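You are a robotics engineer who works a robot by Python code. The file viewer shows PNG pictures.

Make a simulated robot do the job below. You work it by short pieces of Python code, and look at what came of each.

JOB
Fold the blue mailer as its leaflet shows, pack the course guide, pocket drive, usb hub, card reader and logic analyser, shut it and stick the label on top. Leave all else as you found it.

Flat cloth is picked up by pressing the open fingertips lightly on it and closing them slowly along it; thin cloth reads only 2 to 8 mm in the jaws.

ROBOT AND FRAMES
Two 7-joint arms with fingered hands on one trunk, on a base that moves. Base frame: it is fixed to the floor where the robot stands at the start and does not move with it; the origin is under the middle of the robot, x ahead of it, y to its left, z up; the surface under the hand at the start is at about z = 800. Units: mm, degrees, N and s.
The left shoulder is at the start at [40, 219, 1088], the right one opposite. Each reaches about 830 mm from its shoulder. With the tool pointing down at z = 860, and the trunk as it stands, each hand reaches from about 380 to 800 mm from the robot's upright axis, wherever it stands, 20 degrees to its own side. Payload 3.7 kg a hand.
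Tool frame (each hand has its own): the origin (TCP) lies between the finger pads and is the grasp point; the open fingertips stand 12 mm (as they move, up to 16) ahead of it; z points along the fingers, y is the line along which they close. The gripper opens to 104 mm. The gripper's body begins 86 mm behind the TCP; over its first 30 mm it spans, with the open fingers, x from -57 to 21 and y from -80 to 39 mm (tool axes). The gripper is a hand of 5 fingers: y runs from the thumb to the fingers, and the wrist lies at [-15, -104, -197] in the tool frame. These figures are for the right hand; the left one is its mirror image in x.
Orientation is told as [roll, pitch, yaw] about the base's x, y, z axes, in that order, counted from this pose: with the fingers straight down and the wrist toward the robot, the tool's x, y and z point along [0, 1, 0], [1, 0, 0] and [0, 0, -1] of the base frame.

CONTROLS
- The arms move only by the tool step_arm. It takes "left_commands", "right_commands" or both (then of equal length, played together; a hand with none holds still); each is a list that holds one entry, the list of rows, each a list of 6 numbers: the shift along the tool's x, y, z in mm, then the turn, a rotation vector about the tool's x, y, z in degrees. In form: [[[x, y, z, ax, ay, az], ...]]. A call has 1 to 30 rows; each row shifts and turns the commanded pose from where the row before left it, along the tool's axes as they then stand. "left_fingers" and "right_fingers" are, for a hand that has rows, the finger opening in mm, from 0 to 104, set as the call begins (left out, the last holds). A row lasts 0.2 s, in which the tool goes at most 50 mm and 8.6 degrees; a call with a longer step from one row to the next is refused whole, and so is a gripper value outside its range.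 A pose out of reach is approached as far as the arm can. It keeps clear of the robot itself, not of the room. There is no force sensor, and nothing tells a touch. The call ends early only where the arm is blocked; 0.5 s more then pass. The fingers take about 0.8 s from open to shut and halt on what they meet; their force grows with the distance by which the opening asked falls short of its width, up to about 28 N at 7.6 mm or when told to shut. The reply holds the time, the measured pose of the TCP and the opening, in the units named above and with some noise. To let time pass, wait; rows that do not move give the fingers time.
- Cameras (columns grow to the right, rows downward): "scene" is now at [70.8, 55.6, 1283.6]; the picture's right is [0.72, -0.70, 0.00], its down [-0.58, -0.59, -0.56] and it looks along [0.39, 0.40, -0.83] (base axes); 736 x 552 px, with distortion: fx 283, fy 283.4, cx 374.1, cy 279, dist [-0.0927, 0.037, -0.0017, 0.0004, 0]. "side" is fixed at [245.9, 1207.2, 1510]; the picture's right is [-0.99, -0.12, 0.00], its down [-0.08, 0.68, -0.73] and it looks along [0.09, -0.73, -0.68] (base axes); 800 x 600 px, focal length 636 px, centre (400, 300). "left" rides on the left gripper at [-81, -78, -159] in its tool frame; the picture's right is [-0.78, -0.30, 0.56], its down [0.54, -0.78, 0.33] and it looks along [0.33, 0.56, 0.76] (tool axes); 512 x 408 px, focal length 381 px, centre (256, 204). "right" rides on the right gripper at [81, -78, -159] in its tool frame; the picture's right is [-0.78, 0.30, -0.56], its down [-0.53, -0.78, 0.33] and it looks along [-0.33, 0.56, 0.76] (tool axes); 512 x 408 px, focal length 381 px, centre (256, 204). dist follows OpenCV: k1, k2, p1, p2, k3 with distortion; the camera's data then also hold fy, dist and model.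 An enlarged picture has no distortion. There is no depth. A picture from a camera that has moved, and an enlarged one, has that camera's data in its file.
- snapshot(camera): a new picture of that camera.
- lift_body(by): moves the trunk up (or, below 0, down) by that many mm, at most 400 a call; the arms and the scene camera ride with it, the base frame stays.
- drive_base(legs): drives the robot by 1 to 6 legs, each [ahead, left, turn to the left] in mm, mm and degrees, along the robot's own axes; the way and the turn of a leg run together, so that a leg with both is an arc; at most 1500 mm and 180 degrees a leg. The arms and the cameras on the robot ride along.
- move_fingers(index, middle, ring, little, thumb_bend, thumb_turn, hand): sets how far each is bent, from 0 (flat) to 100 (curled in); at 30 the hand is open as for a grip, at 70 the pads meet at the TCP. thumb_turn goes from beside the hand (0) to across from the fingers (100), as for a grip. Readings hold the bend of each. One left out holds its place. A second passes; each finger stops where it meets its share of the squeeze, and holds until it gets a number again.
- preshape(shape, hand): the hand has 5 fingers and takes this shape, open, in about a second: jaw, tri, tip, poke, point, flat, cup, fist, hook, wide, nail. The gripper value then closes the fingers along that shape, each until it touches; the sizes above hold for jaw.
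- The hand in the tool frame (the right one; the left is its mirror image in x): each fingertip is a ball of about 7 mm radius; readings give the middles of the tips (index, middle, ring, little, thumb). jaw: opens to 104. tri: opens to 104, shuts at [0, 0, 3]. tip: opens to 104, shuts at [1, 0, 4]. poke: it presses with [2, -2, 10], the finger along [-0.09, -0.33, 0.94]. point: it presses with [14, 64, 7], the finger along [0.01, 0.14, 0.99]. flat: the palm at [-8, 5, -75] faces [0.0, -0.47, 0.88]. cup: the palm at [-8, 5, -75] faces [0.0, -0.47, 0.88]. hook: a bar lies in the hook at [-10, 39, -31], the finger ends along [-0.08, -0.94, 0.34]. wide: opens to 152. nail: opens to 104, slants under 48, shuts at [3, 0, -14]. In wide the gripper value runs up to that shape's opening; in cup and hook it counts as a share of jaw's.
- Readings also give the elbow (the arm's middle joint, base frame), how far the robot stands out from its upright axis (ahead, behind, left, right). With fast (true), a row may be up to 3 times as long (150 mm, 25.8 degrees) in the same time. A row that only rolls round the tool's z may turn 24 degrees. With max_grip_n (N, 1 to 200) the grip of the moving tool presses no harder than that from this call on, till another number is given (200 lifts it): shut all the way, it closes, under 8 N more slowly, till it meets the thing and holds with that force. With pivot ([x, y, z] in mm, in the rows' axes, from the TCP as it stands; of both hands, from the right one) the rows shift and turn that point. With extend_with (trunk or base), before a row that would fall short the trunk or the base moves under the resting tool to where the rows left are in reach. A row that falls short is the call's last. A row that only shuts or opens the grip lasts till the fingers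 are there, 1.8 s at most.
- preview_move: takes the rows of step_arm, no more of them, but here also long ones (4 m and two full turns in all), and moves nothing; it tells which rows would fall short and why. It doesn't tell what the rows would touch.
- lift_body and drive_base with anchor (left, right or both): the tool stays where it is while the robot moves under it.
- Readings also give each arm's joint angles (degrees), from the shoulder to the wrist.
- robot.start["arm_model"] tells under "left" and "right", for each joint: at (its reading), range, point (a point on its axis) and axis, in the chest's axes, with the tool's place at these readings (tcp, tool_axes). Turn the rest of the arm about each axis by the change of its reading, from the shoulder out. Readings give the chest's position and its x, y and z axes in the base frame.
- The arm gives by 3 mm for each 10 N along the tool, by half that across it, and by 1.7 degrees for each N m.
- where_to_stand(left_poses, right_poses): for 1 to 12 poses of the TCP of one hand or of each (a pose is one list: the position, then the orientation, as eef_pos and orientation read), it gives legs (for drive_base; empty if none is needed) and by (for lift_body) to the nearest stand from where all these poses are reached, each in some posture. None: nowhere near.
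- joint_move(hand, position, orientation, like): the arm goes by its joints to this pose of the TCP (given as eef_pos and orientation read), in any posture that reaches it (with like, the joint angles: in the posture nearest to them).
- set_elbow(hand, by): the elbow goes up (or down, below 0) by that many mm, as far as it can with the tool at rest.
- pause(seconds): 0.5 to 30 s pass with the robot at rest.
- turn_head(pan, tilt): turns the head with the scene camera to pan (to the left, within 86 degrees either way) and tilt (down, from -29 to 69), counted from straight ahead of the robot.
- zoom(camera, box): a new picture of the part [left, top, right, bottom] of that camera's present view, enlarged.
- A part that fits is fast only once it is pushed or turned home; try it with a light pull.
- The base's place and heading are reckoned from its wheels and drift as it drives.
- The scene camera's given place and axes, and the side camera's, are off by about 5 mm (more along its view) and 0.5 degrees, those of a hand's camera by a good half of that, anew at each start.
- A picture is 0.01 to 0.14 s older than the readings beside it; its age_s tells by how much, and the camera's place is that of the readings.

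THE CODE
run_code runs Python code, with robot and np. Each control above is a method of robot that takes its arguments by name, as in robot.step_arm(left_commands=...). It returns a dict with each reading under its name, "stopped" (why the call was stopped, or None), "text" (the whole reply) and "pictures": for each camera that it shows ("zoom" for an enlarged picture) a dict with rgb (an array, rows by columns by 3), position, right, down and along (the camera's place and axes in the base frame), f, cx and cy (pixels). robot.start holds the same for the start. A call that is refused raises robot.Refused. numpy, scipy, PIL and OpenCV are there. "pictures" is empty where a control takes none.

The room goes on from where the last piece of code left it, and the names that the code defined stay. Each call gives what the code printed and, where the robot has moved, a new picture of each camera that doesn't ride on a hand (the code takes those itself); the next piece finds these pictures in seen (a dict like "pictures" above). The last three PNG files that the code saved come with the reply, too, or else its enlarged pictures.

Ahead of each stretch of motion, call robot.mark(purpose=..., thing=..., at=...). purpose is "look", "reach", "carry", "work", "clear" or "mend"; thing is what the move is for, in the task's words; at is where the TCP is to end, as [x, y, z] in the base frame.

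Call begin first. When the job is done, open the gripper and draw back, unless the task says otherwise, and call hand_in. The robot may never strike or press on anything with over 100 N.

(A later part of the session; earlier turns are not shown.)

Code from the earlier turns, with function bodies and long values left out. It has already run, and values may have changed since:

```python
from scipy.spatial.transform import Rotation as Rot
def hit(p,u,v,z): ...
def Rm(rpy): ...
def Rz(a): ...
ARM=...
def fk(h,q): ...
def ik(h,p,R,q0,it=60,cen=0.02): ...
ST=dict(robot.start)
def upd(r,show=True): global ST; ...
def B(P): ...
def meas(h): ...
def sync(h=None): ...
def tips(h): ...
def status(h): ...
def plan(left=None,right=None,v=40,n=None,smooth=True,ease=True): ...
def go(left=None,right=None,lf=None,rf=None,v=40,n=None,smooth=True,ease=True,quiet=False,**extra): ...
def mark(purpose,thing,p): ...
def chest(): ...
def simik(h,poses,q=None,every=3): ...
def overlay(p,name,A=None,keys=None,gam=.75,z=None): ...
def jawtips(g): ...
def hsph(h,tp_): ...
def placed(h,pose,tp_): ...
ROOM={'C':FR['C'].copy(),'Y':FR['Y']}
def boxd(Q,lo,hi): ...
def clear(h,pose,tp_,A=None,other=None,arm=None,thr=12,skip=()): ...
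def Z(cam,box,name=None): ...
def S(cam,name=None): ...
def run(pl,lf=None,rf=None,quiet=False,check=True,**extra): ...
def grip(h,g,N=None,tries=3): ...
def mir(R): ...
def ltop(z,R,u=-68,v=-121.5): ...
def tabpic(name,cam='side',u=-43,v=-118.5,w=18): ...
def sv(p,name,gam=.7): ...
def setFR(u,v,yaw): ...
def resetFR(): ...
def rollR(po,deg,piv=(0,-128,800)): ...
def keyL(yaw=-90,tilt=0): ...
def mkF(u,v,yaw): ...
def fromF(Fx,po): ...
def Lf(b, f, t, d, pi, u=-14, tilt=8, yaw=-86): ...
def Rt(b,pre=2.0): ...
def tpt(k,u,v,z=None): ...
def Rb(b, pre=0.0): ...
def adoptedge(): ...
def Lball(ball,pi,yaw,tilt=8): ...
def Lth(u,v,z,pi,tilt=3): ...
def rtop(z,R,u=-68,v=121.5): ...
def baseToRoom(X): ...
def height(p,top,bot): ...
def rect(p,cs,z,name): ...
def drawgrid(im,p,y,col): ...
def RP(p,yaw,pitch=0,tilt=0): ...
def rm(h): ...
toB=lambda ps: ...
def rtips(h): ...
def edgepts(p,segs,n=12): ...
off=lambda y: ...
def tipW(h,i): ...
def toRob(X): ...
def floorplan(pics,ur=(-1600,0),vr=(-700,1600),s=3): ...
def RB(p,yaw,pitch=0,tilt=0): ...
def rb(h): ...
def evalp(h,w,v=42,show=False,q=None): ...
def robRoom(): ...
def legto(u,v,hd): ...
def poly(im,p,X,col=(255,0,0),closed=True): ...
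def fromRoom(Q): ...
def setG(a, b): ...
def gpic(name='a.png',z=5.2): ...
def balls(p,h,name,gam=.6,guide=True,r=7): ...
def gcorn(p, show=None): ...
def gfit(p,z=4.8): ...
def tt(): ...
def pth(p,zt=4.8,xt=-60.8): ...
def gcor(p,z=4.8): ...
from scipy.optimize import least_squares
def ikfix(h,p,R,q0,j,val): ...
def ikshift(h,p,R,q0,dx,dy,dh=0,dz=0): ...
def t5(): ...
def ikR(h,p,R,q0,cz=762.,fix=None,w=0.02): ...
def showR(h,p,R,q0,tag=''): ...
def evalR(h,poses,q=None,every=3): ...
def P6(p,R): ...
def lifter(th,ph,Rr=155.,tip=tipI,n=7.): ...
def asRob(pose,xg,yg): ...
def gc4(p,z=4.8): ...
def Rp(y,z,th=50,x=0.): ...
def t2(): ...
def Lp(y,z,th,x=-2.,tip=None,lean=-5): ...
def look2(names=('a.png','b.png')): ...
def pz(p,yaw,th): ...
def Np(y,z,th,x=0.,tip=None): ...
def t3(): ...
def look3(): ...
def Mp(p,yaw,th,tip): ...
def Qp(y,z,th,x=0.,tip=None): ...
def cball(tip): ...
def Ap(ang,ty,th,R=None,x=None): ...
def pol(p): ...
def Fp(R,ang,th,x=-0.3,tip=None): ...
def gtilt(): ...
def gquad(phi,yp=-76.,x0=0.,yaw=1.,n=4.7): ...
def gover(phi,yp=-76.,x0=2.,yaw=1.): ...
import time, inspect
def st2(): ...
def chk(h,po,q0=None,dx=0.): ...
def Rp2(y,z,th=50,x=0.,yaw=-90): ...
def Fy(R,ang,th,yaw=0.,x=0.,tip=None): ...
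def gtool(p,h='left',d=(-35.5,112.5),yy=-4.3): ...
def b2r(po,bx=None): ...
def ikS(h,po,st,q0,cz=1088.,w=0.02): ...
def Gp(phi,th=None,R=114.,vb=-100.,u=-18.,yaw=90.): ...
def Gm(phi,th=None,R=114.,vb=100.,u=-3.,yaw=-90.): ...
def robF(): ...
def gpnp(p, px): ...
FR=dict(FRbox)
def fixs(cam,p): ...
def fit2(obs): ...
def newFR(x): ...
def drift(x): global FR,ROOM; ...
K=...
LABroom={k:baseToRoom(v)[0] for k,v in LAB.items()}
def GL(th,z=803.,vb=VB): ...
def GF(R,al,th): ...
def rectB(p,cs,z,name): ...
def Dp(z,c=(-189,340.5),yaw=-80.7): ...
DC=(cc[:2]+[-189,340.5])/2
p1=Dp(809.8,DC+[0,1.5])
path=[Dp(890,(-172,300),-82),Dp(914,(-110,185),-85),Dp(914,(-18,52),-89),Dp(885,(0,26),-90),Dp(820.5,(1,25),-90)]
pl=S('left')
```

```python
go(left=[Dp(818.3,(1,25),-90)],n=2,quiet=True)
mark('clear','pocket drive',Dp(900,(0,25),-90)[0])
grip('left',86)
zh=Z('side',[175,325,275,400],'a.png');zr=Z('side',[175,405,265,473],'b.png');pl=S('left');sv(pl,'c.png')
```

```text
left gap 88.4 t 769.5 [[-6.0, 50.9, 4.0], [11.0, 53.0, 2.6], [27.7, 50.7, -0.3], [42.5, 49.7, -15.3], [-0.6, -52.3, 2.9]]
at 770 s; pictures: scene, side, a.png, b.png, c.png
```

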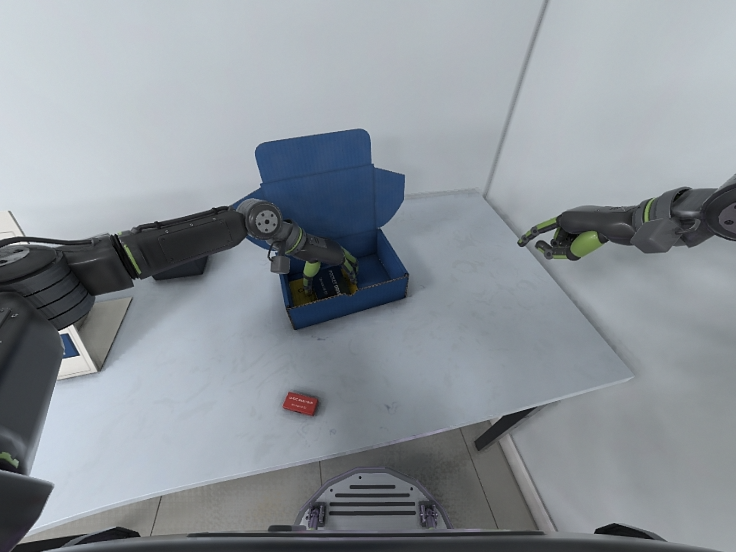

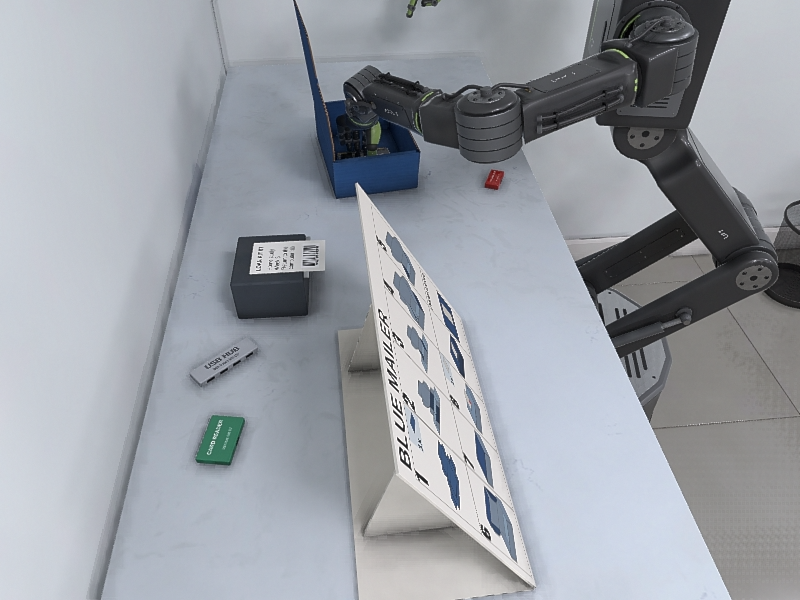

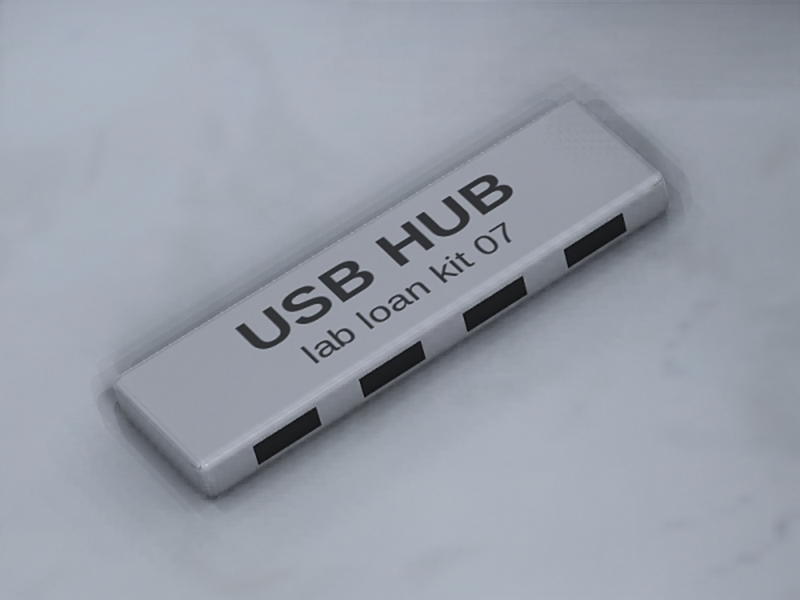

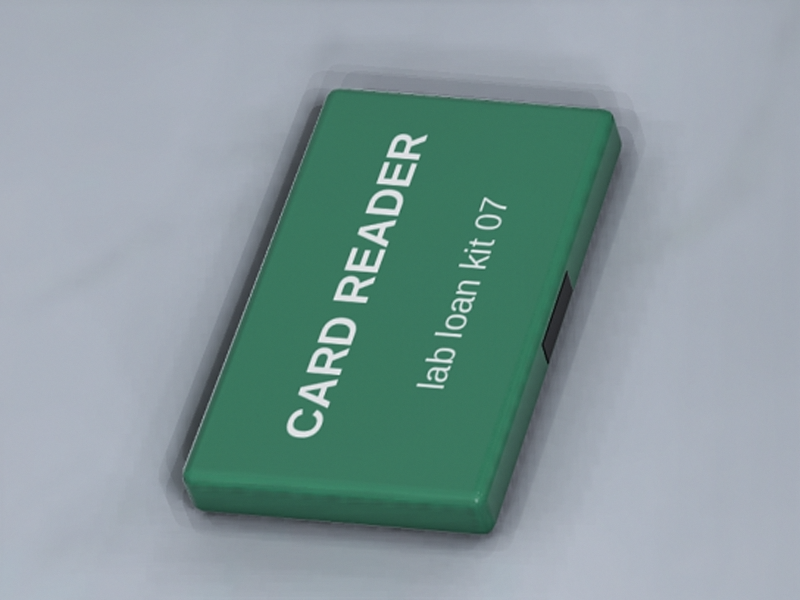

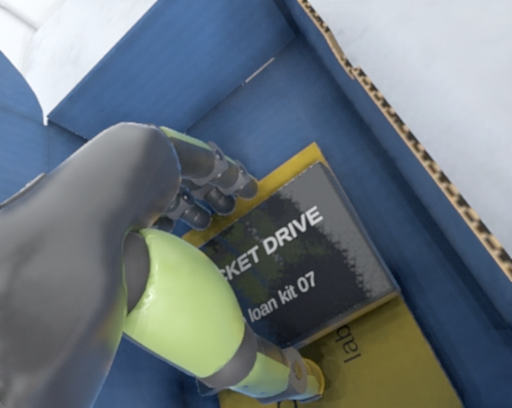

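```python
print(height(zh,(200,468),(211,499)),height(zh,(664,176),(668,207)),height(zr,(482,499),(492,535)),height(zr,(182,476),(195,510)))
HB=baseToRoom(rect(zh,[(113,381),(573,97),(664,176),(200,468)],809.5,'hub'))
RD=baseToRoom(rect(zr,[(329,89),(613,109),(482,499),(182,476)],809.5,'reader'))
BOXR=tuple(baseToRoom(FR['C'])[0][:2])+(FR['Y']-ROOM['Y'],);print(BOXR)
def seg2(P,a,b):
    a=np.array(a,float);b=np.array(b,float);t=np.clip((P-a)@(b-a)/((b-a)@(b-a)),0,1);return np.linalg.norm(P-a-t[:,None]*(b-a),axis=1)
def leafd(Q):
    P=Q[:,[0,2]];T=np.array([(-85,800),(70,1069),(122,800.)])
    d=np.minimum.reduce([seg2(P,T[i],T[(i+1)%3]) for i in range(3)])
    cr=[(T[(i+1)%3][0]-T[i][0])*(P[:,1]-T[i][1])-(T[(i+1)%3][1]-T[i][1])*(P[:,0]-T[i][0]) for i in range(3)]
    d[np.all(np.array(cr)<0,0)]=0
    return np.hypot(d,np.maximum(np.maximum(421-Q[:,1],Q[:,1]-847),0))
def roomd(Q):
    Lb=(Q-[BOXR[0],BOXR[1],0])@Rz(BOXR[2])
    return {'leaflet':leafd(Q),'disp':boxd(Q,(114,266,800),(287,394,886)),'back':388-Q[:,0],'table':boxd(Q,(-312,-590,760),(368,900,800)),
            'lid':np.minimum(boxd(Lb,(78,-186,880),(100,186,1040)),boxd(Lb,(90,-112,1030),(108,112,1110))),'boxwalls':np.minimum.reduce([boxd(Lb,(-90,-128,800),(-80,128,882)),boxd(Lb,(-83,118,800),(83,128,882)),boxd(Lb,(-83,-128,800),(83,-118,882)),boxd(Lb,(79,-128,800),(83,128,882))])}
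def armpts(Pj):
    ts=np.linspace(0,1,7)[:,None];U=Pj[1]+(Pj[3]-Pj[1])*ts;F=Pj[3]+(Pj[5]-Pj[3])*ts[1:]
    return np.vstack([U,F]),np.r_[70,65,58,55,58,62,68,58,52,46,44,44,48]
def allclear(h,po,Pj,tp_,skip=('table',)):
    A,r=armpts(Pj);P,r2,N=placed(h,po,tp_);out={}
    for k,d in roomd(A).items(): out['arm-'+k]=(d-r).min()
    for k,d in roomd(P).items():
        if k not in skip: out['hand-'+k]=(d-r2).min()
    return out
def grasp(c,yaw,tilt,z=807.,tip=(0,0,3.5)):
    # tilt about the closing axis; + leans the wrist to the tool's +x side
    R=Rm([0,0,yaw])@Rot.from_rotvec([0,-np.radians(tilt),0]).as_matrix();return np.array([c[0],c[1],z])-R@np.array(tip,float),R
hc=HB.mean(0);rc=RD.mean(0)
g=grasp(hc,129.7,20);print('wrist',g[0]+g[1]@[-15,-104,-197]);g=grasp(rc,79,20);print('wrist',g[0]+g[1]@[-15,-104,-197])
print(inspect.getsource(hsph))
```

```text
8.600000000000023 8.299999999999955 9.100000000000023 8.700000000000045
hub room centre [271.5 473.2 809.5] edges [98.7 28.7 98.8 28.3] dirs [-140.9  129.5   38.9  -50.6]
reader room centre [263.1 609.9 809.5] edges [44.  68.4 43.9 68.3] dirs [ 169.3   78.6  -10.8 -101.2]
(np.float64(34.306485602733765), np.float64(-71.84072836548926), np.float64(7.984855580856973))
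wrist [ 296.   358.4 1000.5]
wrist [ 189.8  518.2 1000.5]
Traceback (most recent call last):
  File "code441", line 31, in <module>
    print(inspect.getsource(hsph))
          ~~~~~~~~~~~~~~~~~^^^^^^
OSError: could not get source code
at 770 s; pictures: none, as the robot has not moved
```

```python
def ikSw(h,po,st,q0,cz,ez=None,w=0.02):
    p=Rz(-st[2])@(np.array(po[0],float)-[st[0],st[1],0])-[0,0,cz];R=Rz(-st[2])@po[1]
    lo,hi=ARM[h]['rng'].T;mid=(lo+hi)/2;hw=(hi-lo)/2
    def f(q):
        a,b,Pj,_=fk(h,q);r=np.r_[a-p,200*Rot.from_matrix(R@b.T).as_rotvec(),w*10*((q-mid)/hw)**3]
        return r if ez is None else np.r_[r,.05*(Pj[3][2]+cz-ez)]
    s=least_squares(f,np.clip(q0,lo+1,hi-1),bounds=(lo+.5,hi-.5),max_nfev=60);q=s.x;Pj=fk(h,q)[2]+[0,0,cz]
    return q,np.linalg.norm(s.fun[:6]),min((q-lo).min(),(hi-q).min()),Pj@Rz(st[2]).T+[st[0],st[1],0]
q0=np.array([85,35,-85,70,100,-60,-20.])
res=[]
t0=time.time()
for cz in(1100,1200):
 for st in [(u,v,hd) for u in(-385,-420) for v in(330,400,470,540) for hd in(10,25,40)]:
    row=[cz,st]
    for nm,po,tp_ in(('hub',grasp(hc,129.3,0),jawtips(50)),('hub15',grasp(hc,129.3,15),jawtips(50)),('rd',grasp(rc,79,0),jawtips(86)),('rd15',grasp(rc,79,15),jawtips(86))):
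        q,e,m,Pj=ikSw('right',po,st,q0,cz);c=allclear('right',po,Pj,tp_);k=min(c,key=c.get)
        row.append(f"{nm}: e{e:.0f} m{m:.0f} q4 {q[3]:.0f} {k} {c[k]:.0f}" if e<2 else f"{nm}: X{e:.0f}")
    print(*row,sep=' | ')
print(time.time()-t0)
```

```text
1100 | (-385, 330, 10) | hub: X73 | hub15: X41 | rd: X57 | rd15: X33
1100 | (-385, 330, 25) | hub: X34 | hub15: e1 m6 q4 8 hand-disp 24 | rd: X15 | rd15: e0 m24 q4 31 arm-leaflet -9
1100 | (-385, 330, 40) | hub: e0 m17 q4 19 hand-back -14 | hub15: e0 m45 q4 55 arm-lid -27 | rd: e0 m45 q4 47 arm-leaflet 47 | rd15: e0 m55 q4 63 hand-leaflet 3
1100 | (-385, 400, 10) | hub: X57 | hub15: X25 | rd: X30 | rd15: X3
1100 | (-385, 400, 25) | hub: X18 | hub15: e0 m35 q4 37 hand-disp 24 | rd: e0 m32 q4 34 arm-leaflet 8 | rd15: e0 m42 q4 56 hand-leaflet 3
1100 | (-385, 400, 40) | hub: e0 m27 q4 40 hand-back -14 | hub15: e0 m45 q4 63 arm-lid -16 | rd: e0 m62 q4 64 hand-leaflet 49 | rd15: e0 m66 q4 78 hand-leaflet 3
1100 | (-385, 470, 10) | hub: X45 | hub15: X14 | rd: X8 | rd15: e0 m27 q4 43 arm-leaflet -22
1100 | (-385, 470, 25) | hub: X7 | hub15: e0 m35 q4 46 hand-disp 24 | rd: e0 m49 q4 52 arm-leaflet 19 | rd15: e0 m54 q4 70 hand-leaflet 3
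1100 | (-385, 470, 40) | hub: e0 m25 q4 48 hand-back -14 | hub15: e0 m42 q4 67 arm-lid 7 | rd: e0 m64 q4 74 hand-leaflet 49 | rd15: e0 m56 q4 88 hand-leaflet 3
1100 | (-385, 540, 10) | hub: X37 | hub15: X9 | rd: e0 m29 q4 31 arm-leaflet -40 | rd15: e0 m40 q4 57 arm-leaflet -23
1100 | (-385, 540, 25) | hub: e1 m6 q4 8 arm-leaflet -27 | hub15: e0 m33 q4 49 hand-disp 24 | rd: e0 m59 q4 63 arm-leaflet 14 | rd15: e0 m65 q4 79 hand-leaflet 3
1100 | (-385, 540, 40) | hub: e0 m24 q4 51 hand-back -14 | hub15: e0 m39 q4 67 hand-disp 24 | rd: e0 m63 q4 81 arm-leaflet 38 | rd15: e0 m50 q4 94 hand-leaflet 3
1100 | (-420, 330, 10) | hub: X95 | hub15: X63 | rd: X78 | rd15: X55
1100 | (-420, 330, 25) | hub: X56 | hub15: X23 | rd: X35 | rd15: X11
1100 | (-420, 330, 40) | hub: X19 | hub15: e0 m34 q4 36 hand-disp 24 | rd: e0 m23 q4 25 arm-leaflet 2 | rd15: e0 m49 q4 51 hand-leaflet 3
1100 | (-420, 400, 10) | hub: X79 | hub15: X47 | rd: X52 | rd15: X25
1100 | (-420, 400, 25) | hub: X40 | hub15: X9 | rd: X10 | rd15: e0 m36 q4 40 arm-leaflet -16
1100 | (-420, 400, 40) | hub: X6 | hub15: e0 m37 q4 47 hand-disp 24 | rd: e0 m48 q4 50 arm-leaflet 24 | rd15: e0 m65 q4 67 hand-leaflet 3
1100 | (-420, 470, 10) | hub: X67 | hub15: X37 | rd: X30 | rd15: e1 m6 q4 8 arm-leaflet -46
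1100 | (-420, 470, 25) | hub: X30 | hub15: e0 m6 q4 8 hand-disp 24 | rd: e0 m30 q4 32 arm-leaflet -22 | rd15: e0 m50 q4 57 arm-leaflet -9
1100 | (-420, 470, 40) | hub: e0 m17 q4 20 hand-back -14 | hub15: e0 m36 q4 52 hand-disp 24 | rd: e0 m60 q4 62 arm-leaflet 25 | rd15: e0 m66 q4 78 hand-leaflet 3
1100 | (-420, 540, 10) | hub: X60 | hub15: X32 | rd: X14 | rd15: e0 m32 q4 40 arm-leaflet -42
1100 | (-420, 540, 25) | hub: X24 | hub15: e0 m20 q4 22 hand-disp 24 | rd: e0 m45 q4 47 arm-leaflet -17 | rd15: e0 m62 q4 67 arm-leaflet -13
1100 | (-420, 540, 40) | hub: e0 m16 q4 26 hand-back -14 | hub15: e0 m32 q4 53 hand-disp 24 | rd: e0 m61 q4 69 arm-leaflet 14 | rd15: e0 m59 q4 85 hand-leaflet 3
1200 | (-385, 330, 10) | hub: X87 | hub15: X56 | rd: X75 | rd15: X53
1200 | (-385, 330, 25) | hub: X49 | hub15: X17 | rd: X32 | rd15: X8
1200 | (-385, 330, 40) | hub: X13 | hub15: e0 m39 q4 41 arm-lid 15 | rd: e0 m28 q4 30 arm-leaflet 23 | rd15: e0 m49 q4 52 hand-leaflet 3
1200 | (-385, 400, 10) | hub: X71 | hub15: X40 | rd: X47 | rd15: X22
1200 | (-385, 400, 25) | hub: X33 | hub15: X3 | rd: X6 | rd15: e0 m36 q4 42 arm-leaflet 1
1200 | (-385, 400, 40) | hub: e0 m11 q4 13 hand-back -14 | hub15: e0 m46 q4 51 hand-disp 24 | rd: e0 m50 q4 52 arm-leaflet 41 | rd15: e0 m62 q4 68 hand-leaflet 3
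1200 | (-385, 470, 10) | hub: X58 | hub15: X30 | rd: X25 | rd15: e0 m18 q4 23 arm-leaflet -35
1200 | (-385, 470, 25) | hub: X22 | hub15: e0 m25 q4 27 hand-disp 24 | rd: e0 m36 q4 38 arm-leaflet 1 | rd15: e0 m50 q4 59 hand-leaflet 3
1200 | (-385, 470, 40) | hub: e0 m29 q4 32 hand-back -14 | hub15: e0 m39 q4 56 hand-disp 24 | rd: e0 m62 q4 64 arm-leaflet 41 | rd15: e0 m66 q4 78 hand-leaflet 3
1200 | (-385, 540, 10) | hub: X51 | hub15: X24 | rd: X8 | rd15: e0 m35 q4 44 arm-leaflet -25
1200 | (-385, 540, 25) | hub: X16 | hub15: e0 m31 q4 33 hand-disp 24 | rd: e0 m49 q4 51 arm-leaflet -0 | rd15: e0 m60 q4 69 arm-leaflet -3
1200 | (-385, 540, 40) | hub: e0 m27 q4 36 hand-back -14 | hub15: e0 m38 q4 56 hand-disp 24 | rd: e0 m67 q4 71 arm-leaflet 29 | rd15: e0 m59 q4 85 hand-leaflet 3
1200 | (-420, 330, 10) | hub: X109 | hub15: X79 | rd: X97 | rd15: X75
1200 | (-420, 330, 25) | hub: X70 | hub15: X39 | rd: X53 | rd15: X29
1200 | (-420, 330, 40) | hub: X34 | hub15: X3 | rd: X11 | rd15: e0 m34 q4 36 arm-leaflet -2
1200 | (-420, 400, 10) | hub: X92 | hub15: X63 | rd: X69 | rd15: X44
1200 | (-420, 400, 25) | hub: X55 | hub15: X25 | rd: X27 | rd15: e0 m8 q4 10 arm-leaflet -35
1200 | (-420, 400, 40) | hub: X21 | hub15: e0 m28 q4 30 hand-disp 24 | rd: e0 m33 q4 35 arm-leaflet 4 | rd15: e0 m54 q4 56 hand-leaflet 3
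1200 | (-420, 470, 10) | hub: X81 | hub15: X52 | rd: X47 | rd15: X19
1200 | (-420, 470, 25) | hub: X44 | hub15: X16 | rd: X6 | rd15: e0 m42 q4 44 arm-leaflet -16
1200 | (-420, 470, 40) | hub: X13 | hub15: e0 m36 q4 38 hand-disp 24 | rd: e0 m49 q4 51 arm-leaflet 10 | rd15: e0 m66 q4 68 hand-leaflet 3
1200 | (-420, 540, 10) | hub: X73 | hub15: X47 | rd: X30 | rd15: e0 m9 q4 11 arm-leaflet -44
1200 | (-420, 540, 25) | hub: X38 | hub15: X12 | rd: e0 m28 q4 30 arm-leaflet -36 | rd15: e0 m55 q4 57 arm-leaflet -18
1200 | (-420, 540, 40) | hub: X10 | hub15: e0 m36 q4 38 hand-disp 24 | rd: e0 m57 q4 59 arm-leaflet 4 | rd15: e0 m69 q4 75 hand-leaflet 3
59.4417245388031
at 770 s; pictures: none, as the robot has not moved
```

```python
HP=grasp((18,22),0,12,z=825.5);RPl=grasp((-5,-56),0,0,z=810.5)
print(clear('right',HP,jawtips(42),thr=14));print(clear('right',RPl,jawtips(82),thr=14))
t0=time.time()
for cz,st in((1100,(-400,520,40)),(1160,(-400,490,40)),(1160,(-400,520,42)),(1160,(-400,480,46)),(1220,(-400,480,46)),(1160,(-405,520,50))):
    print(cz,st)
    for nm,po,tp_ in(('hub',grasp(hc,129.3,12),jawtips(50)),('rd',grasp(rc,79,0),jawtips(86)),('hubP',b2r(HP),jawtips(42)),('rdP',b2r(RPl),jawtips(82))):
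        q,e,m,Pj=ikSw('right',po,st,q0,cz);row=[f"  {nm} q{np.round(q).astype(int).tolist()} e{e:.0f} elb{np.round(Pj[3]).astype(int).tolist()}"];ez=Pj[3][2]
        for d in(-60,0,60):
            q2,e2,m2,P2=ikSw('right',po,st,q,cz,ez+d);c=allclear('right',po,P2,tp_,skip=('table','boxwalls'));ca={k:v for k,v in c.items() if k.startswith('arm')};k=min(ca,key=ca.get);row.append(f"{k} {ca[k]:.0f}")
        ch={k:v for k,v in c.items() if k.startswith('hand')};k=min(ch,key=ch.get);print(*row,f"{k} {ch[k]:.0f}",sep=' | ')
print(time.time()-t0)
```

```text
{'Bk:middle': 6, 'Bk:ring': 7, 'lid:ring': 9, 'lid:middle': 10, 'Bk:index': 12, 'floor:indextip': 13}
{'floor:middletip': 0, 'floor:indextip': 0, 'floor:thumbtip': 1, 'table:middletip': 3, 'table:indextip': 3, 'table:thumbtip': 4, 'floor:ringtip': 4, 'table:ringtip': 7, 'floor:thumb': 7, 'floor:middle': 7, 'floor:index': 7, 'iR:little': 8, 'sR:little': 9, 'table:thumb': 10, 'table:middle': 10, 'table:index': 10, 'floor:ring': 11, 'eBR:little': 12, 'sR:palm': 13, 'iR:palm': 13, 'table:ring': 14, 'F:thumb': 14, 'iR:littletip': 14}
1100 (-400, 520, 40)
  hub q[67, 67, -72, 59, 123, -80, -109] e0 elb[58, 244, 1049] | arm-back 23 | arm-back 23 | arm-back 23 | hand-back 19
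  rd q[68, 60, -74, 75, 99, -52, -33] e0 elb[71, 281, 1039] | arm-leaflet 16 | arm-leaflet 33 | arm-leaflet 38 | hand-leaflet 49
  hubP q[70, 146, -111, 93, 131, -22, -53] e0 elb[-285, 73, 1177] | arm-boxwalls 95 | arm-boxwalls 95 | arm-boxwalls 95 | hand-lid 8
  rdP q[102, 139, -99, 53, 116, -63, -63] e0 elb[-254, 64, 1048] | arm-boxwalls 83 | arm-boxwalls 83 | arm-boxwalls 83 | hand-lid 29
1160 (-400, 490, 40)
  hub q[60, 59, -70, 52, 121, -75, -112] e0 elb[63, 245, 1077] | arm-back 23 | arm-back 23 | arm-back 23 | hand-back 19
  rd q[62, 52, -72, 67, 97, -47, -35] e0 elb[71, 286, 1067] | arm-leaflet 12 | arm-leaflet 33 | arm-leaflet 41 | hand-leaflet 49
  hubP q[18, 119, -119, 96, 96, 38, 17] e0 elb[-84, 93, 1288] | arm-lid 79 | arm-boxwalls 95 | arm-boxwalls 95 | hand-lid 8
  rdP q[101, 141, -114, 60, 127, -50, -66] e0 elb[-264, 35, 1108] | arm-boxwalls 83 | arm-boxwalls 83 | arm-boxwalls 83 | hand-lid 29
1160 (-400, 520, 42)
  hub q[56, 66, -68, 55, 125, -75, -115] e0 elb[60, 256, 1085] | arm-back 23 | arm-back 23 | arm-back 23 | hand-back 19
  rd q[59, 60, -70, 72, 99, -46, -37] e0 elb[69, 289, 1073] | arm-leaflet 12 | arm-leaflet 31 | arm-leaflet 39 | hand-leaflet 49
  hubP q[6, 111, -123, 88, 99, 52, 27] e0 elb[-35, 143, 1257] | arm-lid 77 | arm-boxwalls 95 | arm-boxwalls 95 | hand-lid 8
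  rdP q[110, 139, -105, 44, 117, -62, -71] e0 elb[-230, 75, 1077] | arm-boxwalls 83 | arm-boxwalls 83 | arm-boxwalls 83 | hand-lid 29
1160 (-400, 480, 46)
  hub q[54, 69, -67, 59, 125, -71, -112] e0 elb[73, 234, 1088] | arm-back 23 | arm-back 23 | arm-back 23 | hand-back 19
  rd q[59, 61, -72, 72, 98, -44, -33] e0 elb[85, 278, 1077] | arm-leaflet 26 | arm-leaflet 44 | arm-leaflet 50 | hand-leaflet 49
  hubP q[9, 113, -128, 95, 104, 54, 21] e0 elb[-18, 127, 1266] | arm-lid 65 | arm-boxwalls 95 | arm-boxwalls 95 | hand-lid 8
  rdP q[93, 145, -122, 58, 146, -46, -76] e0 elb[-242, 39, 1137] | arm-boxwalls 83 | arm-boxwalls 83 | arm-boxwalls 83 | hand-lid 29
1220 (-400, 480, 46)
  hub q[47, 62, -63, 49, 125, -70, -119] e0 elb[71, 257, 1115] | arm-back 23 | arm-back 23 | arm-back 23 | hand-back 19
  rd q[51, 55, -66, 64, 98, -41, -40] e0 elb[76, 294, 1101] | arm-leaflet 10 | arm-leaflet 35 | arm-leaflet 49 | hand-leaflet 49
  hubP q[57, 124, -145, 89, 90, 28, 10] e0 elb[-121, 60, 1295] | arm-boxwalls 95 | arm-boxwalls 95 | arm-boxwalls 95 | hand-lid 8
  rdP q[110, 146, -117, 48, 126, -51, -75] e0 elb[-236, 53, 1123] | arm-boxwalls 83 | arm-boxwalls 83 | arm-boxwalls 83 | hand-lid 29
1160 (-405, 520, 50)
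  hub q[42, 78, -60, 60, 132, -72, -118] e0 elb[66, 259, 1105] | arm-back 23 | arm-back 23 | arm-back 23 | hand-back 19
  rd q[45, 71, -58, 78, 101, -44, -37] e0 elb[75, 288, 1083] | arm-leaflet 18 | arm-leaflet 35 | arm-leaflet 44 | hand-leaflet 49
  hubP q[-17, 96, -129, 82, 116, 75, 37] e0 elb[29, 199, 1179] | arm-lid 58 | arm-lid 70 | arm-lid 83 | hand-lid 8
  rdP q[106, 140, -112, 27, 133, -65, -83] e0 elb[-183, 99, 1090] | arm-boxwalls 83 | arm-boxwalls 83 | arm-boxwalls 83 | hand-lid 29
15.526947736740112
at 770 s; pictures: none, as the robot has not moved
```

```python
HP=grasp((10,28),-10,14,z=825.5)
print(clear('right',HP,jawtips(42),thr=14))
for cz,st in((1100,(-390,450,28)),(1100,(-390,450,33)),(1160,(-390,420,33)),(1160,(-385,450,30)),(1160,(-390,440,37)),(1160,(-390,400,38)),(1100,(-390,480,35))):
    print(cz,st)
    for nm,po,tp_ in(('hub',grasp(hc,129.3,14),jawtips(50)),('rd',grasp(rc,79,0),jawtips(86)),('hubP',b2r(HP),jawtips(42))):
        q,e,m,Pj=ikSw('right',po,st,q0,cz,None if nm!='hubP' else cz+20);row=[f"  {nm} q{np.round(q).astype(int).tolist()} e{e:.0f} elb{np.round(Pj[3]).astype(int).tolist()}"];ez=Pj[3][2]
        for d in(-50,0,50):
            q2,e2,m2,P2=ikSw('right',po,st,q,cz,ez+d);c=allclear('right',po,P2,tp_,skip=('table','boxwalls'));ca={k:v for k,v in c.items() if k.startswith('arm')};k=min(ca,key=ca.get);row.append(f"{k} {ca[k]:.0f}")
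        ch={k:v for k,v in c.items() if k.startswith('hand')};k=min(ch,key=ch.get);print(*row,f"{k} {ch[k]:.0f}",sep=' | ')
```

```text
{'floor:indextip': 13}
1100 (-390, 450, 28)
  hub q[73, 39, -71, 46, 114, -80, -106] e0 elb[56, 228, 1030] | arm-back 29 | arm-back 29 | arm-back 29 | hand-back 24
  rd q[75, 28, -76, 52, 96, -55, -35] e0 elb[59, 290, 1029] | arm-leaflet 2 | arm-leaflet 23 | arm-leaflet 28 | hand-leaflet 49
  hubP q[83, 138, -104, 119, 56, -40, 24] e0 elb[-339, -32, 1120] | arm-boxwalls 94 | arm-boxwalls 94 | arm-boxwalls 94 | hand-lid 16
1100 (-390, 450, 33)
  hub q[71, 49, -72, 54, 117, -77, -103] e0 elb[66, 212, 1033] | arm-back 29 | arm-lid 23 | arm-back 29 | hand-back 24
  rd q[74, 37, -76, 60, 95, -53, -30] e0 elb[74, 277, 1030] | arm-leaflet 18 | arm-leaflet 36 | arm-leaflet 41 | hand-leaflet 49
  hubP q[84, 146, -105, 119, 59, -38, 19] e0 elb[-340, -14, 1120] | arm-boxwalls 94 | arm-boxwalls 94 | arm-boxwalls 94 | hand-lid 16
1160 (-390, 420, 33)
  hub q[66, 41, -71, 45, 115, -73, -109] e0 elb[65, 222, 1064] | arm-back 29 | arm-back 29 | arm-back 29 | hand-back 24
  rd q[69, 29, -77, 48, 96, -49, -37] e0 elb[65, 290, 1062] | arm-leaflet 6 | arm-leaflet 28 | arm-leaflet 33 | hand-leaflet 49
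  hubP q[82, 139, -118, 120, 34, -33, 45] e0 elb[-307, -53, 1180] | arm-boxwalls 94 | arm-boxwalls 94 | arm-boxwalls 94 | hand-lid 16
1160 (-385, 450, 30)
  hub q[66, 40, -71, 45, 115, -75, -110] e0 elb[60, 231, 1063] | arm-back 29 | arm-back 29 | arm-back 29 | hand-back 24
  rd q[69, 29, -78, 51, 97, -49, -38] e0 elb[63, 292, 1063] | arm-leaflet 5 | arm-leaflet 26 | arm-leaflet 32 | hand-leaflet 49
  hubP q[82, 136, -117, 115, 40, -30, 39] e0 elb[-310, -31, 1180] | arm-boxwalls 94 | arm-boxwalls 94 | arm-boxwalls 94 | hand-lid 16
1160 (-390, 440, 37)
  hub q[64, 52, -72, 53, 119, -71, -108] e0 elb[72, 214, 1070] | arm-back 29 | arm-back 29 | arm-back 29 | hand-back 24
  rd q[65, 39, -72, 59, 92, -49, -33] e0 elb[76, 280, 1056] | arm-leaflet 17 | arm-leaflet 37 | arm-leaflet 45 | hand-leaflet 49
  hubP q[83, 146, -118, 115, 42, -28, 34] e0 elb[-311, -18, 1180] | arm-boxwalls 94 | arm-boxwalls 94 | arm-boxwalls 94 | hand-lid 16
1160 (-390, 400, 38)
  hub q[65, 48, -73, 51, 118, -69, -106] e0 elb[79, 203, 1069] | arm-back 29 | arm-lid 17 | arm-back 29 | hand-back 24
  rd q[68, 34, -76, 53, 94, -47, -32] e0 elb[79, 278, 1062] | arm-leaflet 20 | arm-leaflet 40 | arm-leaflet 46 | hand-leaflet 49
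  hubP q[83, 146, -120, 122, 32, -33, 45] e0 elb[-305, -56, 1181] | arm-boxwalls 94 | arm-boxwalls 94 | arm-boxwalls 94 | hand-lid 16
1100 (-390, 480, 35)
  hub q[70, 57, -73, 59, 120, -76, -105] e0 elb[64, 217, 1039] | arm-back 29 | arm-lid 28 | arm-back 29 | hand-back 24
  rd q[71, 46, -75, 68, 95, -53, -30] e0 elb[77, 275, 1029] | arm-leaflet 22 | arm-leaflet 38 | arm-leaflet 44 | hand-leaflet 49
  hubP q[76, 146, -107, 112, 67, -28, 14] e0 elb[-323, 23, 1156] | arm-boxwalls 94 | arm-boxwalls 94 | arm-boxwalls 94 | hand-lid 16
at 770 s; pictures: none, as the robot has not moved
```

```python
FRb=dict(FR);RF=robF()
def inRob(p,o): return fromF(RF,(p,o))
Lp=[Dp(870,(0,24),-90),Dp(912,(-8,30),-88),inRob((330,240,935),[0,0,-55])]
Rq=[inRob((330,-360,955),[0,-3,35]),inRob((222,-400,935),[0,0,45])]
pl_=plan(Lp,Rq,v=42);FR=RF
simik('left',pl_['left']);simik('right',pl_['right']);FR=FRb
```

```text
0 tcp [527.  89. 835.] err 0 m 58 [ 78.  38. -85.  86.  98. -53. -29.] elb [ 294.  395. 1051.] wr [ 506.  193. 1032.]
3 tcp [488. 109. 924.] err 0 m 43 [ 79.  46. -72. 101.  92. -65. -12.] elb [ 269.  429. 1066.] wr [ 457.  210. 1121.]
6 tcp [392. 186. 934.] err 0 m 20 [ 74.  69. -66. 124.  93. -64.  -4.] elb [ 166.  505. 1077.] wr [ 350.  283. 1131.]
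9 tcp [330. 240. 935.] err 0 m 10 [ 69.  88. -61. 134. 101. -59. -10.] elb [  67.  532. 1103.] wr [ 282.  334. 1132.]
0 tcp [ 416. -316.  978.] err 0 m 21 [ 50.  84. -34. 123.  87. -64.  13.] elb [  78. -537. 1086.] wr [ 314. -382. 1166.]
3 tcp [ 349. -351.  960.] err 0 m 17 [ 50. 106. -47. 127. 108. -48. -11.] elb [ -14. -531. 1159.] wr [ 260. -427. 1150.]
6 tcp [ 274. -383.  944.] err 0 m 14 [ 74. 118. -72. 130. 118. -55. -34.] elb [ -89. -512. 1143.] wr [ 200. -464. 1138.]
9 tcp [ 222. -400.  935.] err 0 m 13 [ 89. 126. -83. 131. 119. -67. -44.] elb [-133. -492. 1105.] wr [ 159. -484. 1132.]
at 770 s; pictures: none, as the robot has not moved
```

```python
mark('clear','pocket drive',Lp[-1][0])
run(pl_)
r=upd(robot.preshape(shape='jaw',hand='right'));print(ST['stands out'])
z=Z('scene',[250,200,430,340],'a.png')
robot.mark(purpose='reach',thing='usb hub',at=[round(float(x),1) for x in (Rz(ROOM['Y'])@np.array([hc[0],hc[1],811.])+ROOM['C'])])
l=legto(-396,462,31);print(l)
# where the hands pass on the arc
(c0,h0)=robRoom()
for s in(.25,.5,.75,.9,1):
    th=np.radians(l[2]*s);M=np.array([[np.sin(th),-(1-np.cos(th))],[1-np.cos(th),np.sin(th)]])/th;d=M@(np.array(l[:2])*s);c=c0+(Rz(h0)@np.r_[d,0])[:2];Rr=Rz(h0+l[2]*s)
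    out=[np.round(c)]
    for h in('left','right'):
        p,R=meas(h);pr0=toRob(p)[0];Rr0=Rz(-ST['robot x, y, heading'][2])@R
        P_,r_,N_=placed(h,(Rr@pr0+np.r_[c,0],Rr@Rr0),jawtips(104));D=roomd(P_);k=min(D,key=lambda k:(D[k]-r_).min());out.append((k,round((D[k]-r_).min())))
    print(s,out)
```

```text
left: tcp[-138.   232.   933.7] rpy[ -0.1   0.2 -74.7] d(meas-cmd)[-0.6 -0.  -1.3] dang[ 0.2  0.1 -0.1] gap 85.5 q[ 99.  87. -92. 134. 101. -58.  -9.] elbow[-282.  597. 1104.]
   index [-130.1  182.5  929.2] mid [-113.9  186.1  929.4] thumb [-151.5  280.1  930.9] | tool [-5.5, 49.8, 4.3] [-0.3, -50.0, 3.0]
right: tcp[-454.7 -334.8  936.1] rpy[-0.1  0.  25.3] d(meas-cmd)[-1.1 -0.1  1.1] dang[-0.1 -0.  -0.1] gap 0.0 q[ 64. 129. -71. 130. 131. -54. -55.] elbow[-810. -292. 1186.]
   index [-404.1 -294.8  936.8] mid [-456.9 -346.3  993.7] thumb [-434.5 -305.6  963. ] | tool [14.6, 62.9, -0.7] [17.7, 30.8, -26.9]
[407.0, 381.0, 601.0, 547.0]
[195.28514774735655, 477.37536472531946, 42.59796214165351]
0.25 [array([-444.,   83.]), ('leaflet', 117), ('table', 125)]
0.5 [array([-404.,  206.]), ('leaflet', 37), ('boxwalls', 48)]
0.75 [array([-388.,  333.]), ('leaflet', 71), ('boxwalls', 44)]
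0.9 [array([-390.,  411.]), ('leaflet', 106), ('lid', 46)]
1 [array([-396.,  462.]), ('table', 122), ('lid', 69)]
at 774 s; pictures: scene, side, a.png
```

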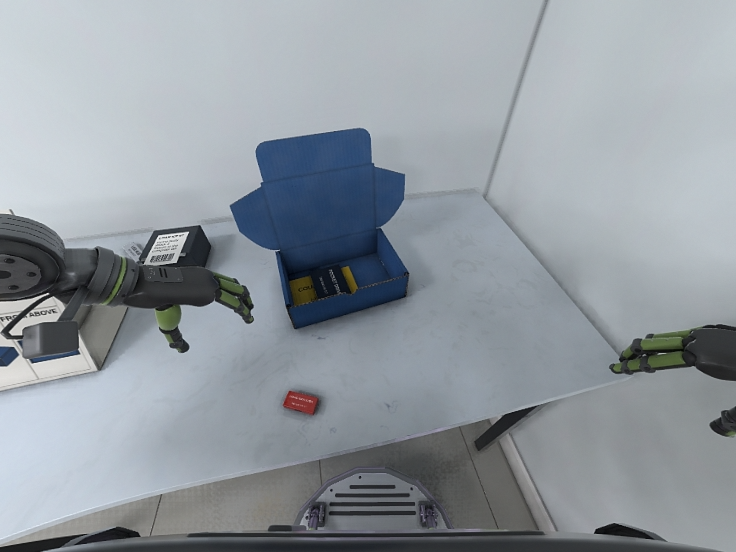

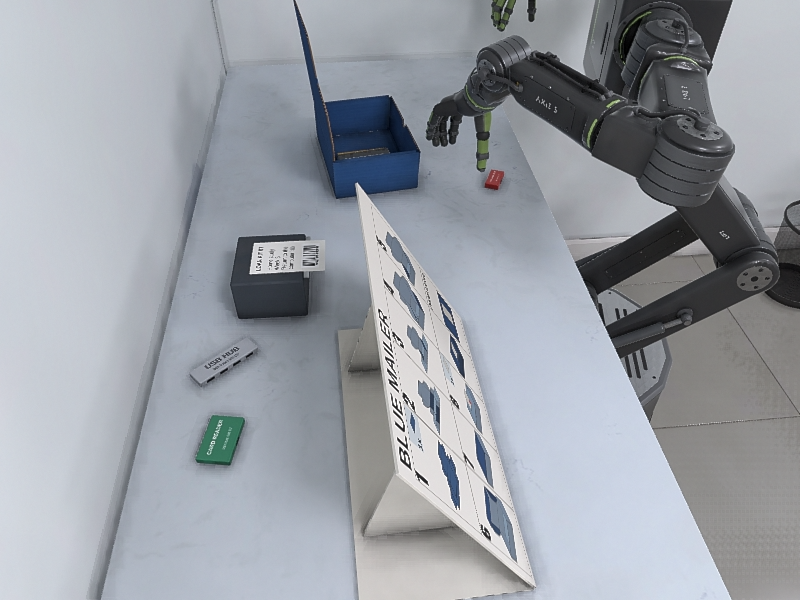

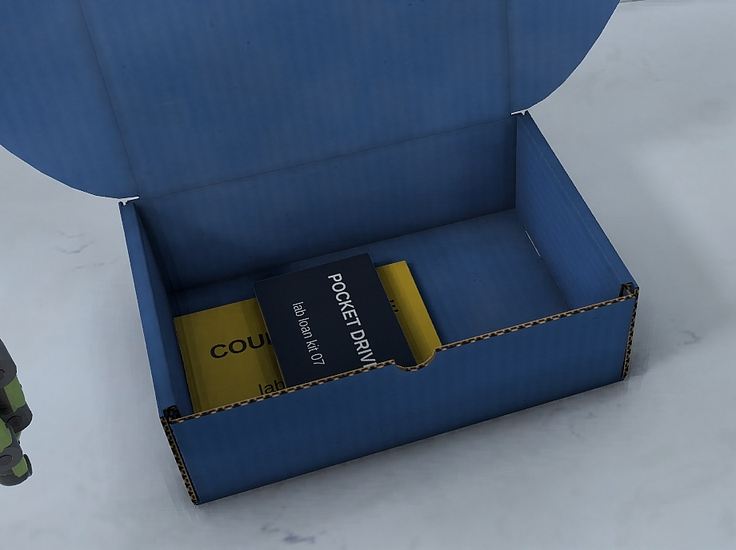

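```python
def legs2(wps):
    (c,h)=robRoom();out=[]
    for u,v,hd in wps:
        d=(Rz(-h)@np.r_[u-c[0],v-c[1],0])[:2];th=np.radians(hd-h)
        M=np.eye(2) if abs(th)<1e-4 else np.array([[np.sin(th),-(1-np.cos(th))],[1-np.cos(th),np.sin(th)]])/th
        a=np.linalg.solve(M,d);out.append([float(a[0]),float(a[1]),float(hd-h)]);c=np.array([u,v]);h=hd
    return out
L=legs2([(-455,215,13),(-398,460,31)]);print(L)
r=upd(robot.drive_base(legs=L));sync();print(robRoom(),ST['chest position'])
r=upd(robot.turn_head(pan=-52,tilt=38))
p=S('scene');overlay(p,'a.png')
```

```text
[[53.89463296876574, 246.19081312207854, 24.59796214165351], [145.22457085886288, 206.6562605196858, 18.0]]
(array([-404.5,  462. ]), np.float64(32.60203785834649)) [-75.0, 462.6, 1100.7]
at 779 s; pictures: scene, side, a.png
```

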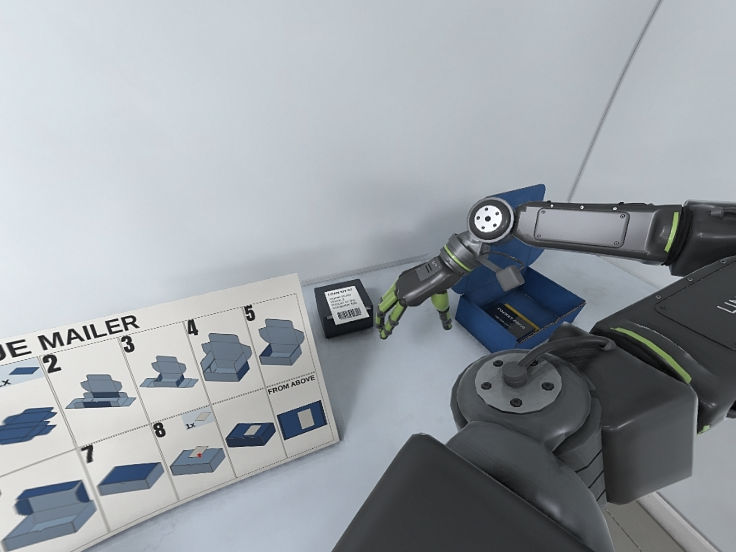

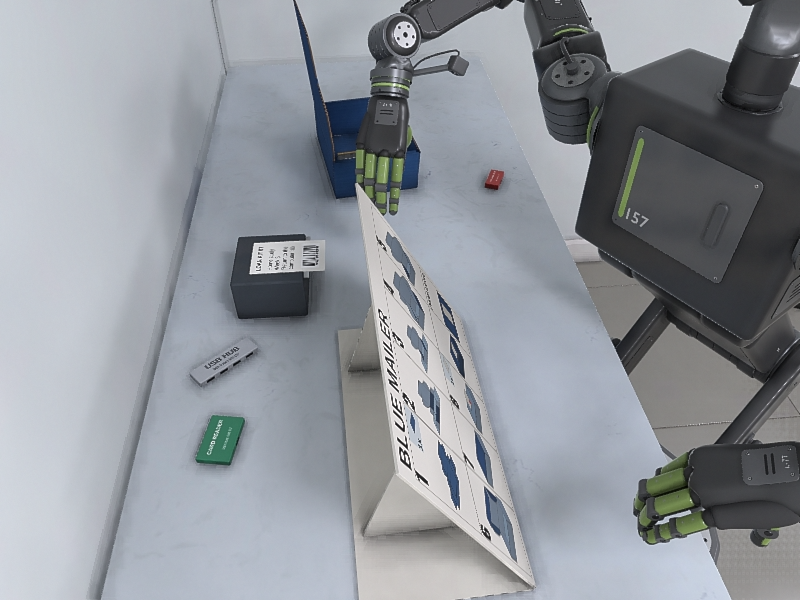

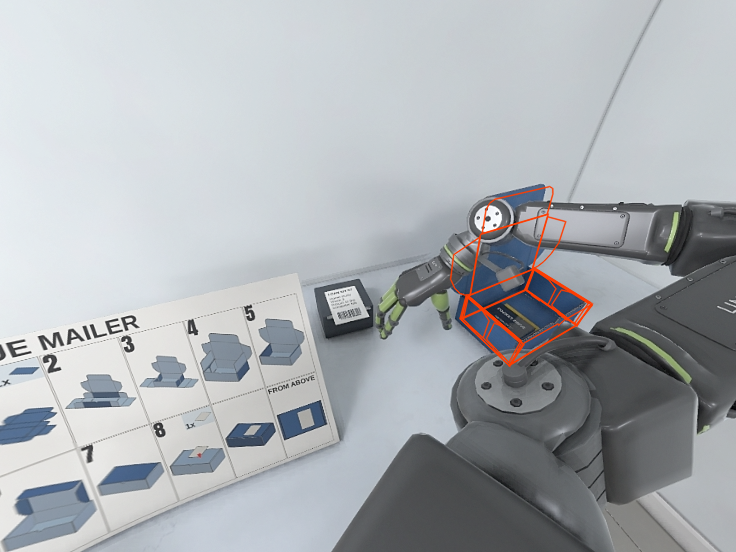

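```python
z1=Z('scene',[440,245,600,365],'a.png');z2=Z('scene',[300,265,400,345],'b.png');z3=Z('side',[335,130,435,225]);balls(z3,'right','c.png',guide=False);status('right')
```

```text
right: tcp[  9.6 324.3 936. ] rpy[-0.2  0.  69.5] d(meas-cmd)[-0.9 -1.8 -0.1] dang[ 0. -0.  0.] gap 103.9 q[ 64. 129. -71. 130. 131. -53. -55.] elbow[-275.  104. 1187.]
   index [ 23.9 381.8 933.3] mid [ 40.6 375.8 931.3] thumb [-10.1 268.9 934. ] | tool [6.7, 58.9, 2.7] [-0.9, -58.8, 2.0]
at 779 s; pictures: a.png, b.png, c.png
```

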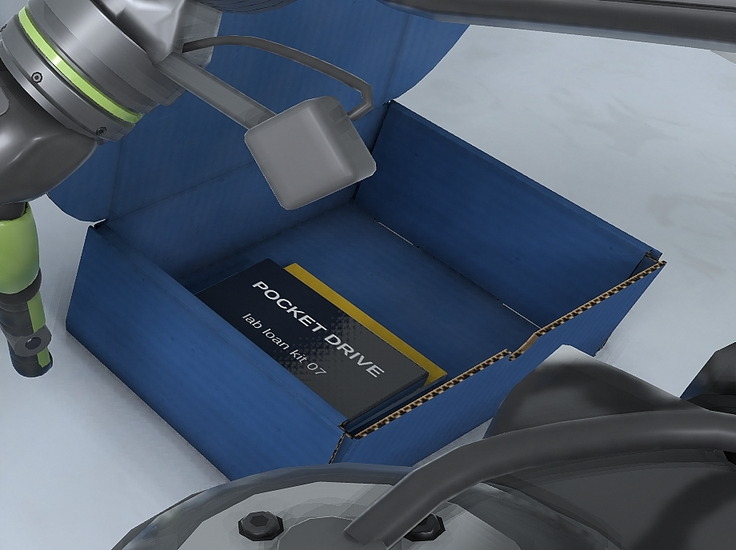

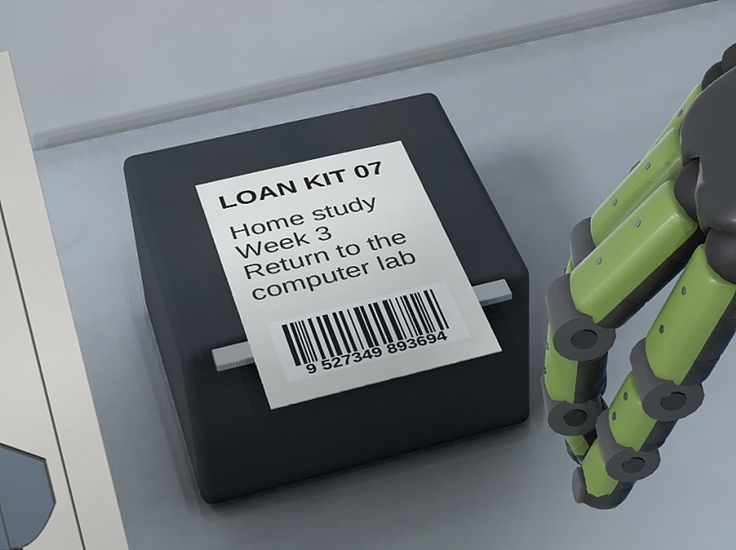

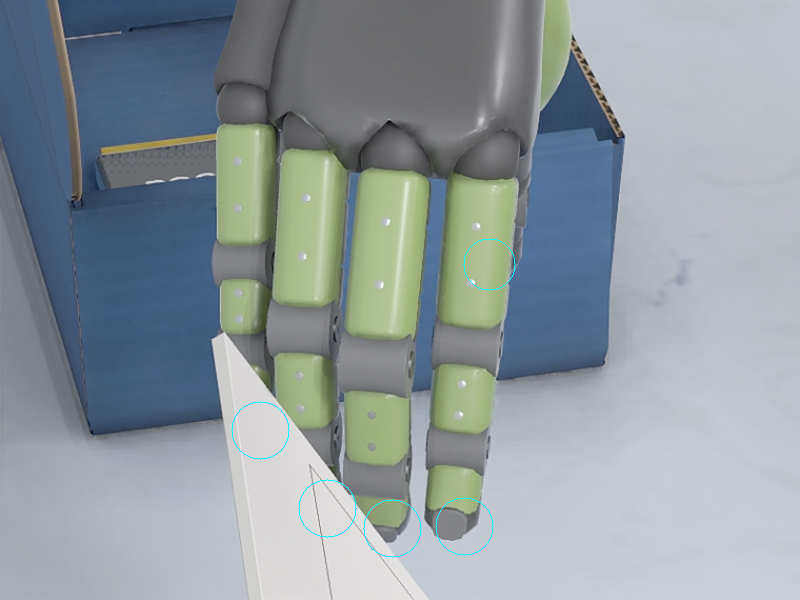

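```python
def r2b(Q): return (np.array(Q,float)-[BOXR[0],BOXR[1],0])@Rz(BOXR[2])
K['bBL']=(82.8,128,800)
LN=LABroom['nearR']+LABroom['farL']-LABroom['farR']
obs=[(z1,(89,227),K['tBL']),(z1,(66,328),K['bBL']),(z1,(393,100),K['tBR']),(z1,(661,252),K['tFR']),(z1,(343,428),K['tFL']),
     (z2,(196,185),r2b(LABroom['farL'])),(z2,(402,141),r2b(LABroom['farR'])),(z2,(501,351),r2b(LABroom['nearR'])),(z2,(272,409),r2b(LN))]
x=fit2(obs)
# check with the side camera: where it puts the index tip at its known height
Xs=B(hit(z3,452,513,933.3));print('side sees index at (old box frame)',Xs,'-> wheel frame',Rz(x[2])@Xs+[x[0],x[1],0],'reading',tips('right')[0])
```

```text
fit [8.7 7.2 1.6] res [-0.3 -0.5 -1.7  0.5  0.6 -2.1  1.2 -1.3 -0.5  2.7 -0.6  0.  -0.4 -0.9  1.3 -0.4  0.3  0.3]
side sees index at (old box frame) [ 25.4 375.8 933.3] -> wheel frame [ 23.5 383.6 933.3] reading [ 23.9 381.8 933.3]
at 779 s; pictures: none, as the robot has not moved
```

```python
drift(x);FRb=dict(FR);FR=dict(ROOM);status('right')
def chkpath(h,poses,tp_,every=2,q=None,skip=('table',)):
    c,Rc=chest();q=np.array(ST[h+'_joint angles']) if q is None else q
    for i,(p,R) in enumerate(poses):
        q,e,mg,Pj=ik(h,Rc.T@(p-c),Rc.T@R,q,it=25)
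        if i%every==0 or i==len(poses)-1:
            Pr=baseToRoom(c+Pj@Rc.T);cl=allclear(h,(baseToRoom(p)[0],Rz(-ROOM['Y'])@R),Pr,tp_,skip)
            print(i,np.round(baseToRoom(p)[0]),'e%.0f'%e,np.round(q).astype(int).tolist(),'elb',np.round(Pr[3]),{k:round(v) for k,v in sorted(cl.items(),key=lambda t:t[1])[:3]})
    return q
def gr2(c,yaw,tilt,z,pitch=0.):
    R=Rm([0,0,yaw])@Rot.from_rotvec([0,-np.radians(tilt),0]).as_matrix()@Rot.from_rotvec([np.radians(pitch),0,0]).as_matrix();return np.array([c[0],c[1],z])-R@[0,0,3.5],R
for pt in(-2.5,2.5):
    g=gr2(hc,129.3,14,807.5,pt);print(pt,[np.round((g[0]+g[1]@t)[2],1) for t in np.array(jawtips(28))])
toHub=[gr2((95,265),92,4,936),gr2((200,345),113,10,932),gr2((258,445),126,14,905),gr2(hc,129.3,14,850)]
pl_=plan(right=toHub,v=42);q=chkpath('right',pl_['right'],jawtips(52),1)
```

```text
room stand (array([-397.2,  466. ]), np.float64(31.000209019937422))
right: tcp[ -0.  243.4 936. ] rpy[-0.2  0.  75.9] d(meas-cmd)[-0.7 -1.9 -0.1] dang[ 0.  0. -0.] gap 103.9 q[ 64. 129. -71. 130. 131. -53. -55.] elbow[-259.   -7. 1187.]
   index [  7.8 302.1 933.3] mid [ 25.1 298.  931.3] thumb [-13.5 186.1 934. ] | tool [6.7, 58.9, 2.7] [-0.9, -58.8, 2.0]
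-2.5 [np.float64(806.0), np.float64(810.3), np.float64(818.1), np.float64(833.5), np.float64(807.1)]
2.5 [np.float64(804.2), np.float64(808.5), np.float64(816.2), np.float64(831.8), np.float64(808.9)]
0 [ 17. 246. 937.] e0 [75, 123, -74, 127, 125, -61, -50] elb [-240.  -16. 1143.] {'hand-lid': 64, 'hand-disp': 74, 'arm-lid': 76}
1 [ 49. 251. 939.] e0 [80, 115, -76, 121, 123, -66, -53] elb [-200.  -14. 1123.] {'hand-lid': 48, 'hand-disp': 57, 'arm-lid': 59}
2 [ 88. 262. 939.] e0 [81, 106, -76, 112, 123, -70, -59] elb [-153.   -3. 1114.] {'hand-disp': 45, 'hand-lid': 48, 'arm-lid': 55}
3 [124. 280. 939.] e0 [81, 98, -75, 104, 123, -73, -65] elb [-110.   15. 1108.] {'hand-disp': 41, 'arm-lid': 47, 'hand-lid': 58}
4 [157. 303. 938.] e0 [79, 89, -72, 96, 122, -76, -71] elb [ -71.   38. 1100.] {'arm-lid': 39, 'hand-disp': 40, 'hand-lid': 64}
5 [187. 330. 936.] e0 [77, 81, -68, 88, 121, -80, -76] elb [ -35.   67. 1090.] {'arm-lid': 24, 'hand-disp': 38, 'hand-lid': 73}
6 [212. 362. 934.] e0 [75, 72, -64, 80, 118, -83, -81] elb [  -5.  101. 1078.] {'arm-lid': 11, 'hand-disp': 35, 'hand-leaflet': 83}
7 [232. 397. 927.] e0 [75, 64, -62, 73, 115, -85, -85] elb [  18.  137. 1068.] {'arm-lid': 3, 'hand-disp': 31, 'hand-back': 74}
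8 [251. 431. 916.] e0 [75, 56, -61, 65, 112, -87, -90] elb [  37.  175. 1060.] {'arm-lid': 6, 'hand-disp': 21, 'hand-back': 52}
9 [264. 459. 891.] e0 [74, 49, -61, 56, 110, -88, -97] elb [  48.  212. 1049.] {'hand-disp': 23, 'arm-lid': 28, 'hand-back': 34}
10 [269. 469. 865.] e0 [72, 46, -59, 51, 108, -88, -101] elb [  51.  229. 1038.] {'hand-back': 26, 'hand-disp': 27, 'arm-back': 31}
11 [271. 473. 853.] e0 [71, 44, -58, 49, 106, -88, -102] elb [  51.  236. 1032.] {'hand-back': 24, 'hand-disp': 26, 'arm-back': 29}
at 779 s; pictures: none, as the robot has not moved
```

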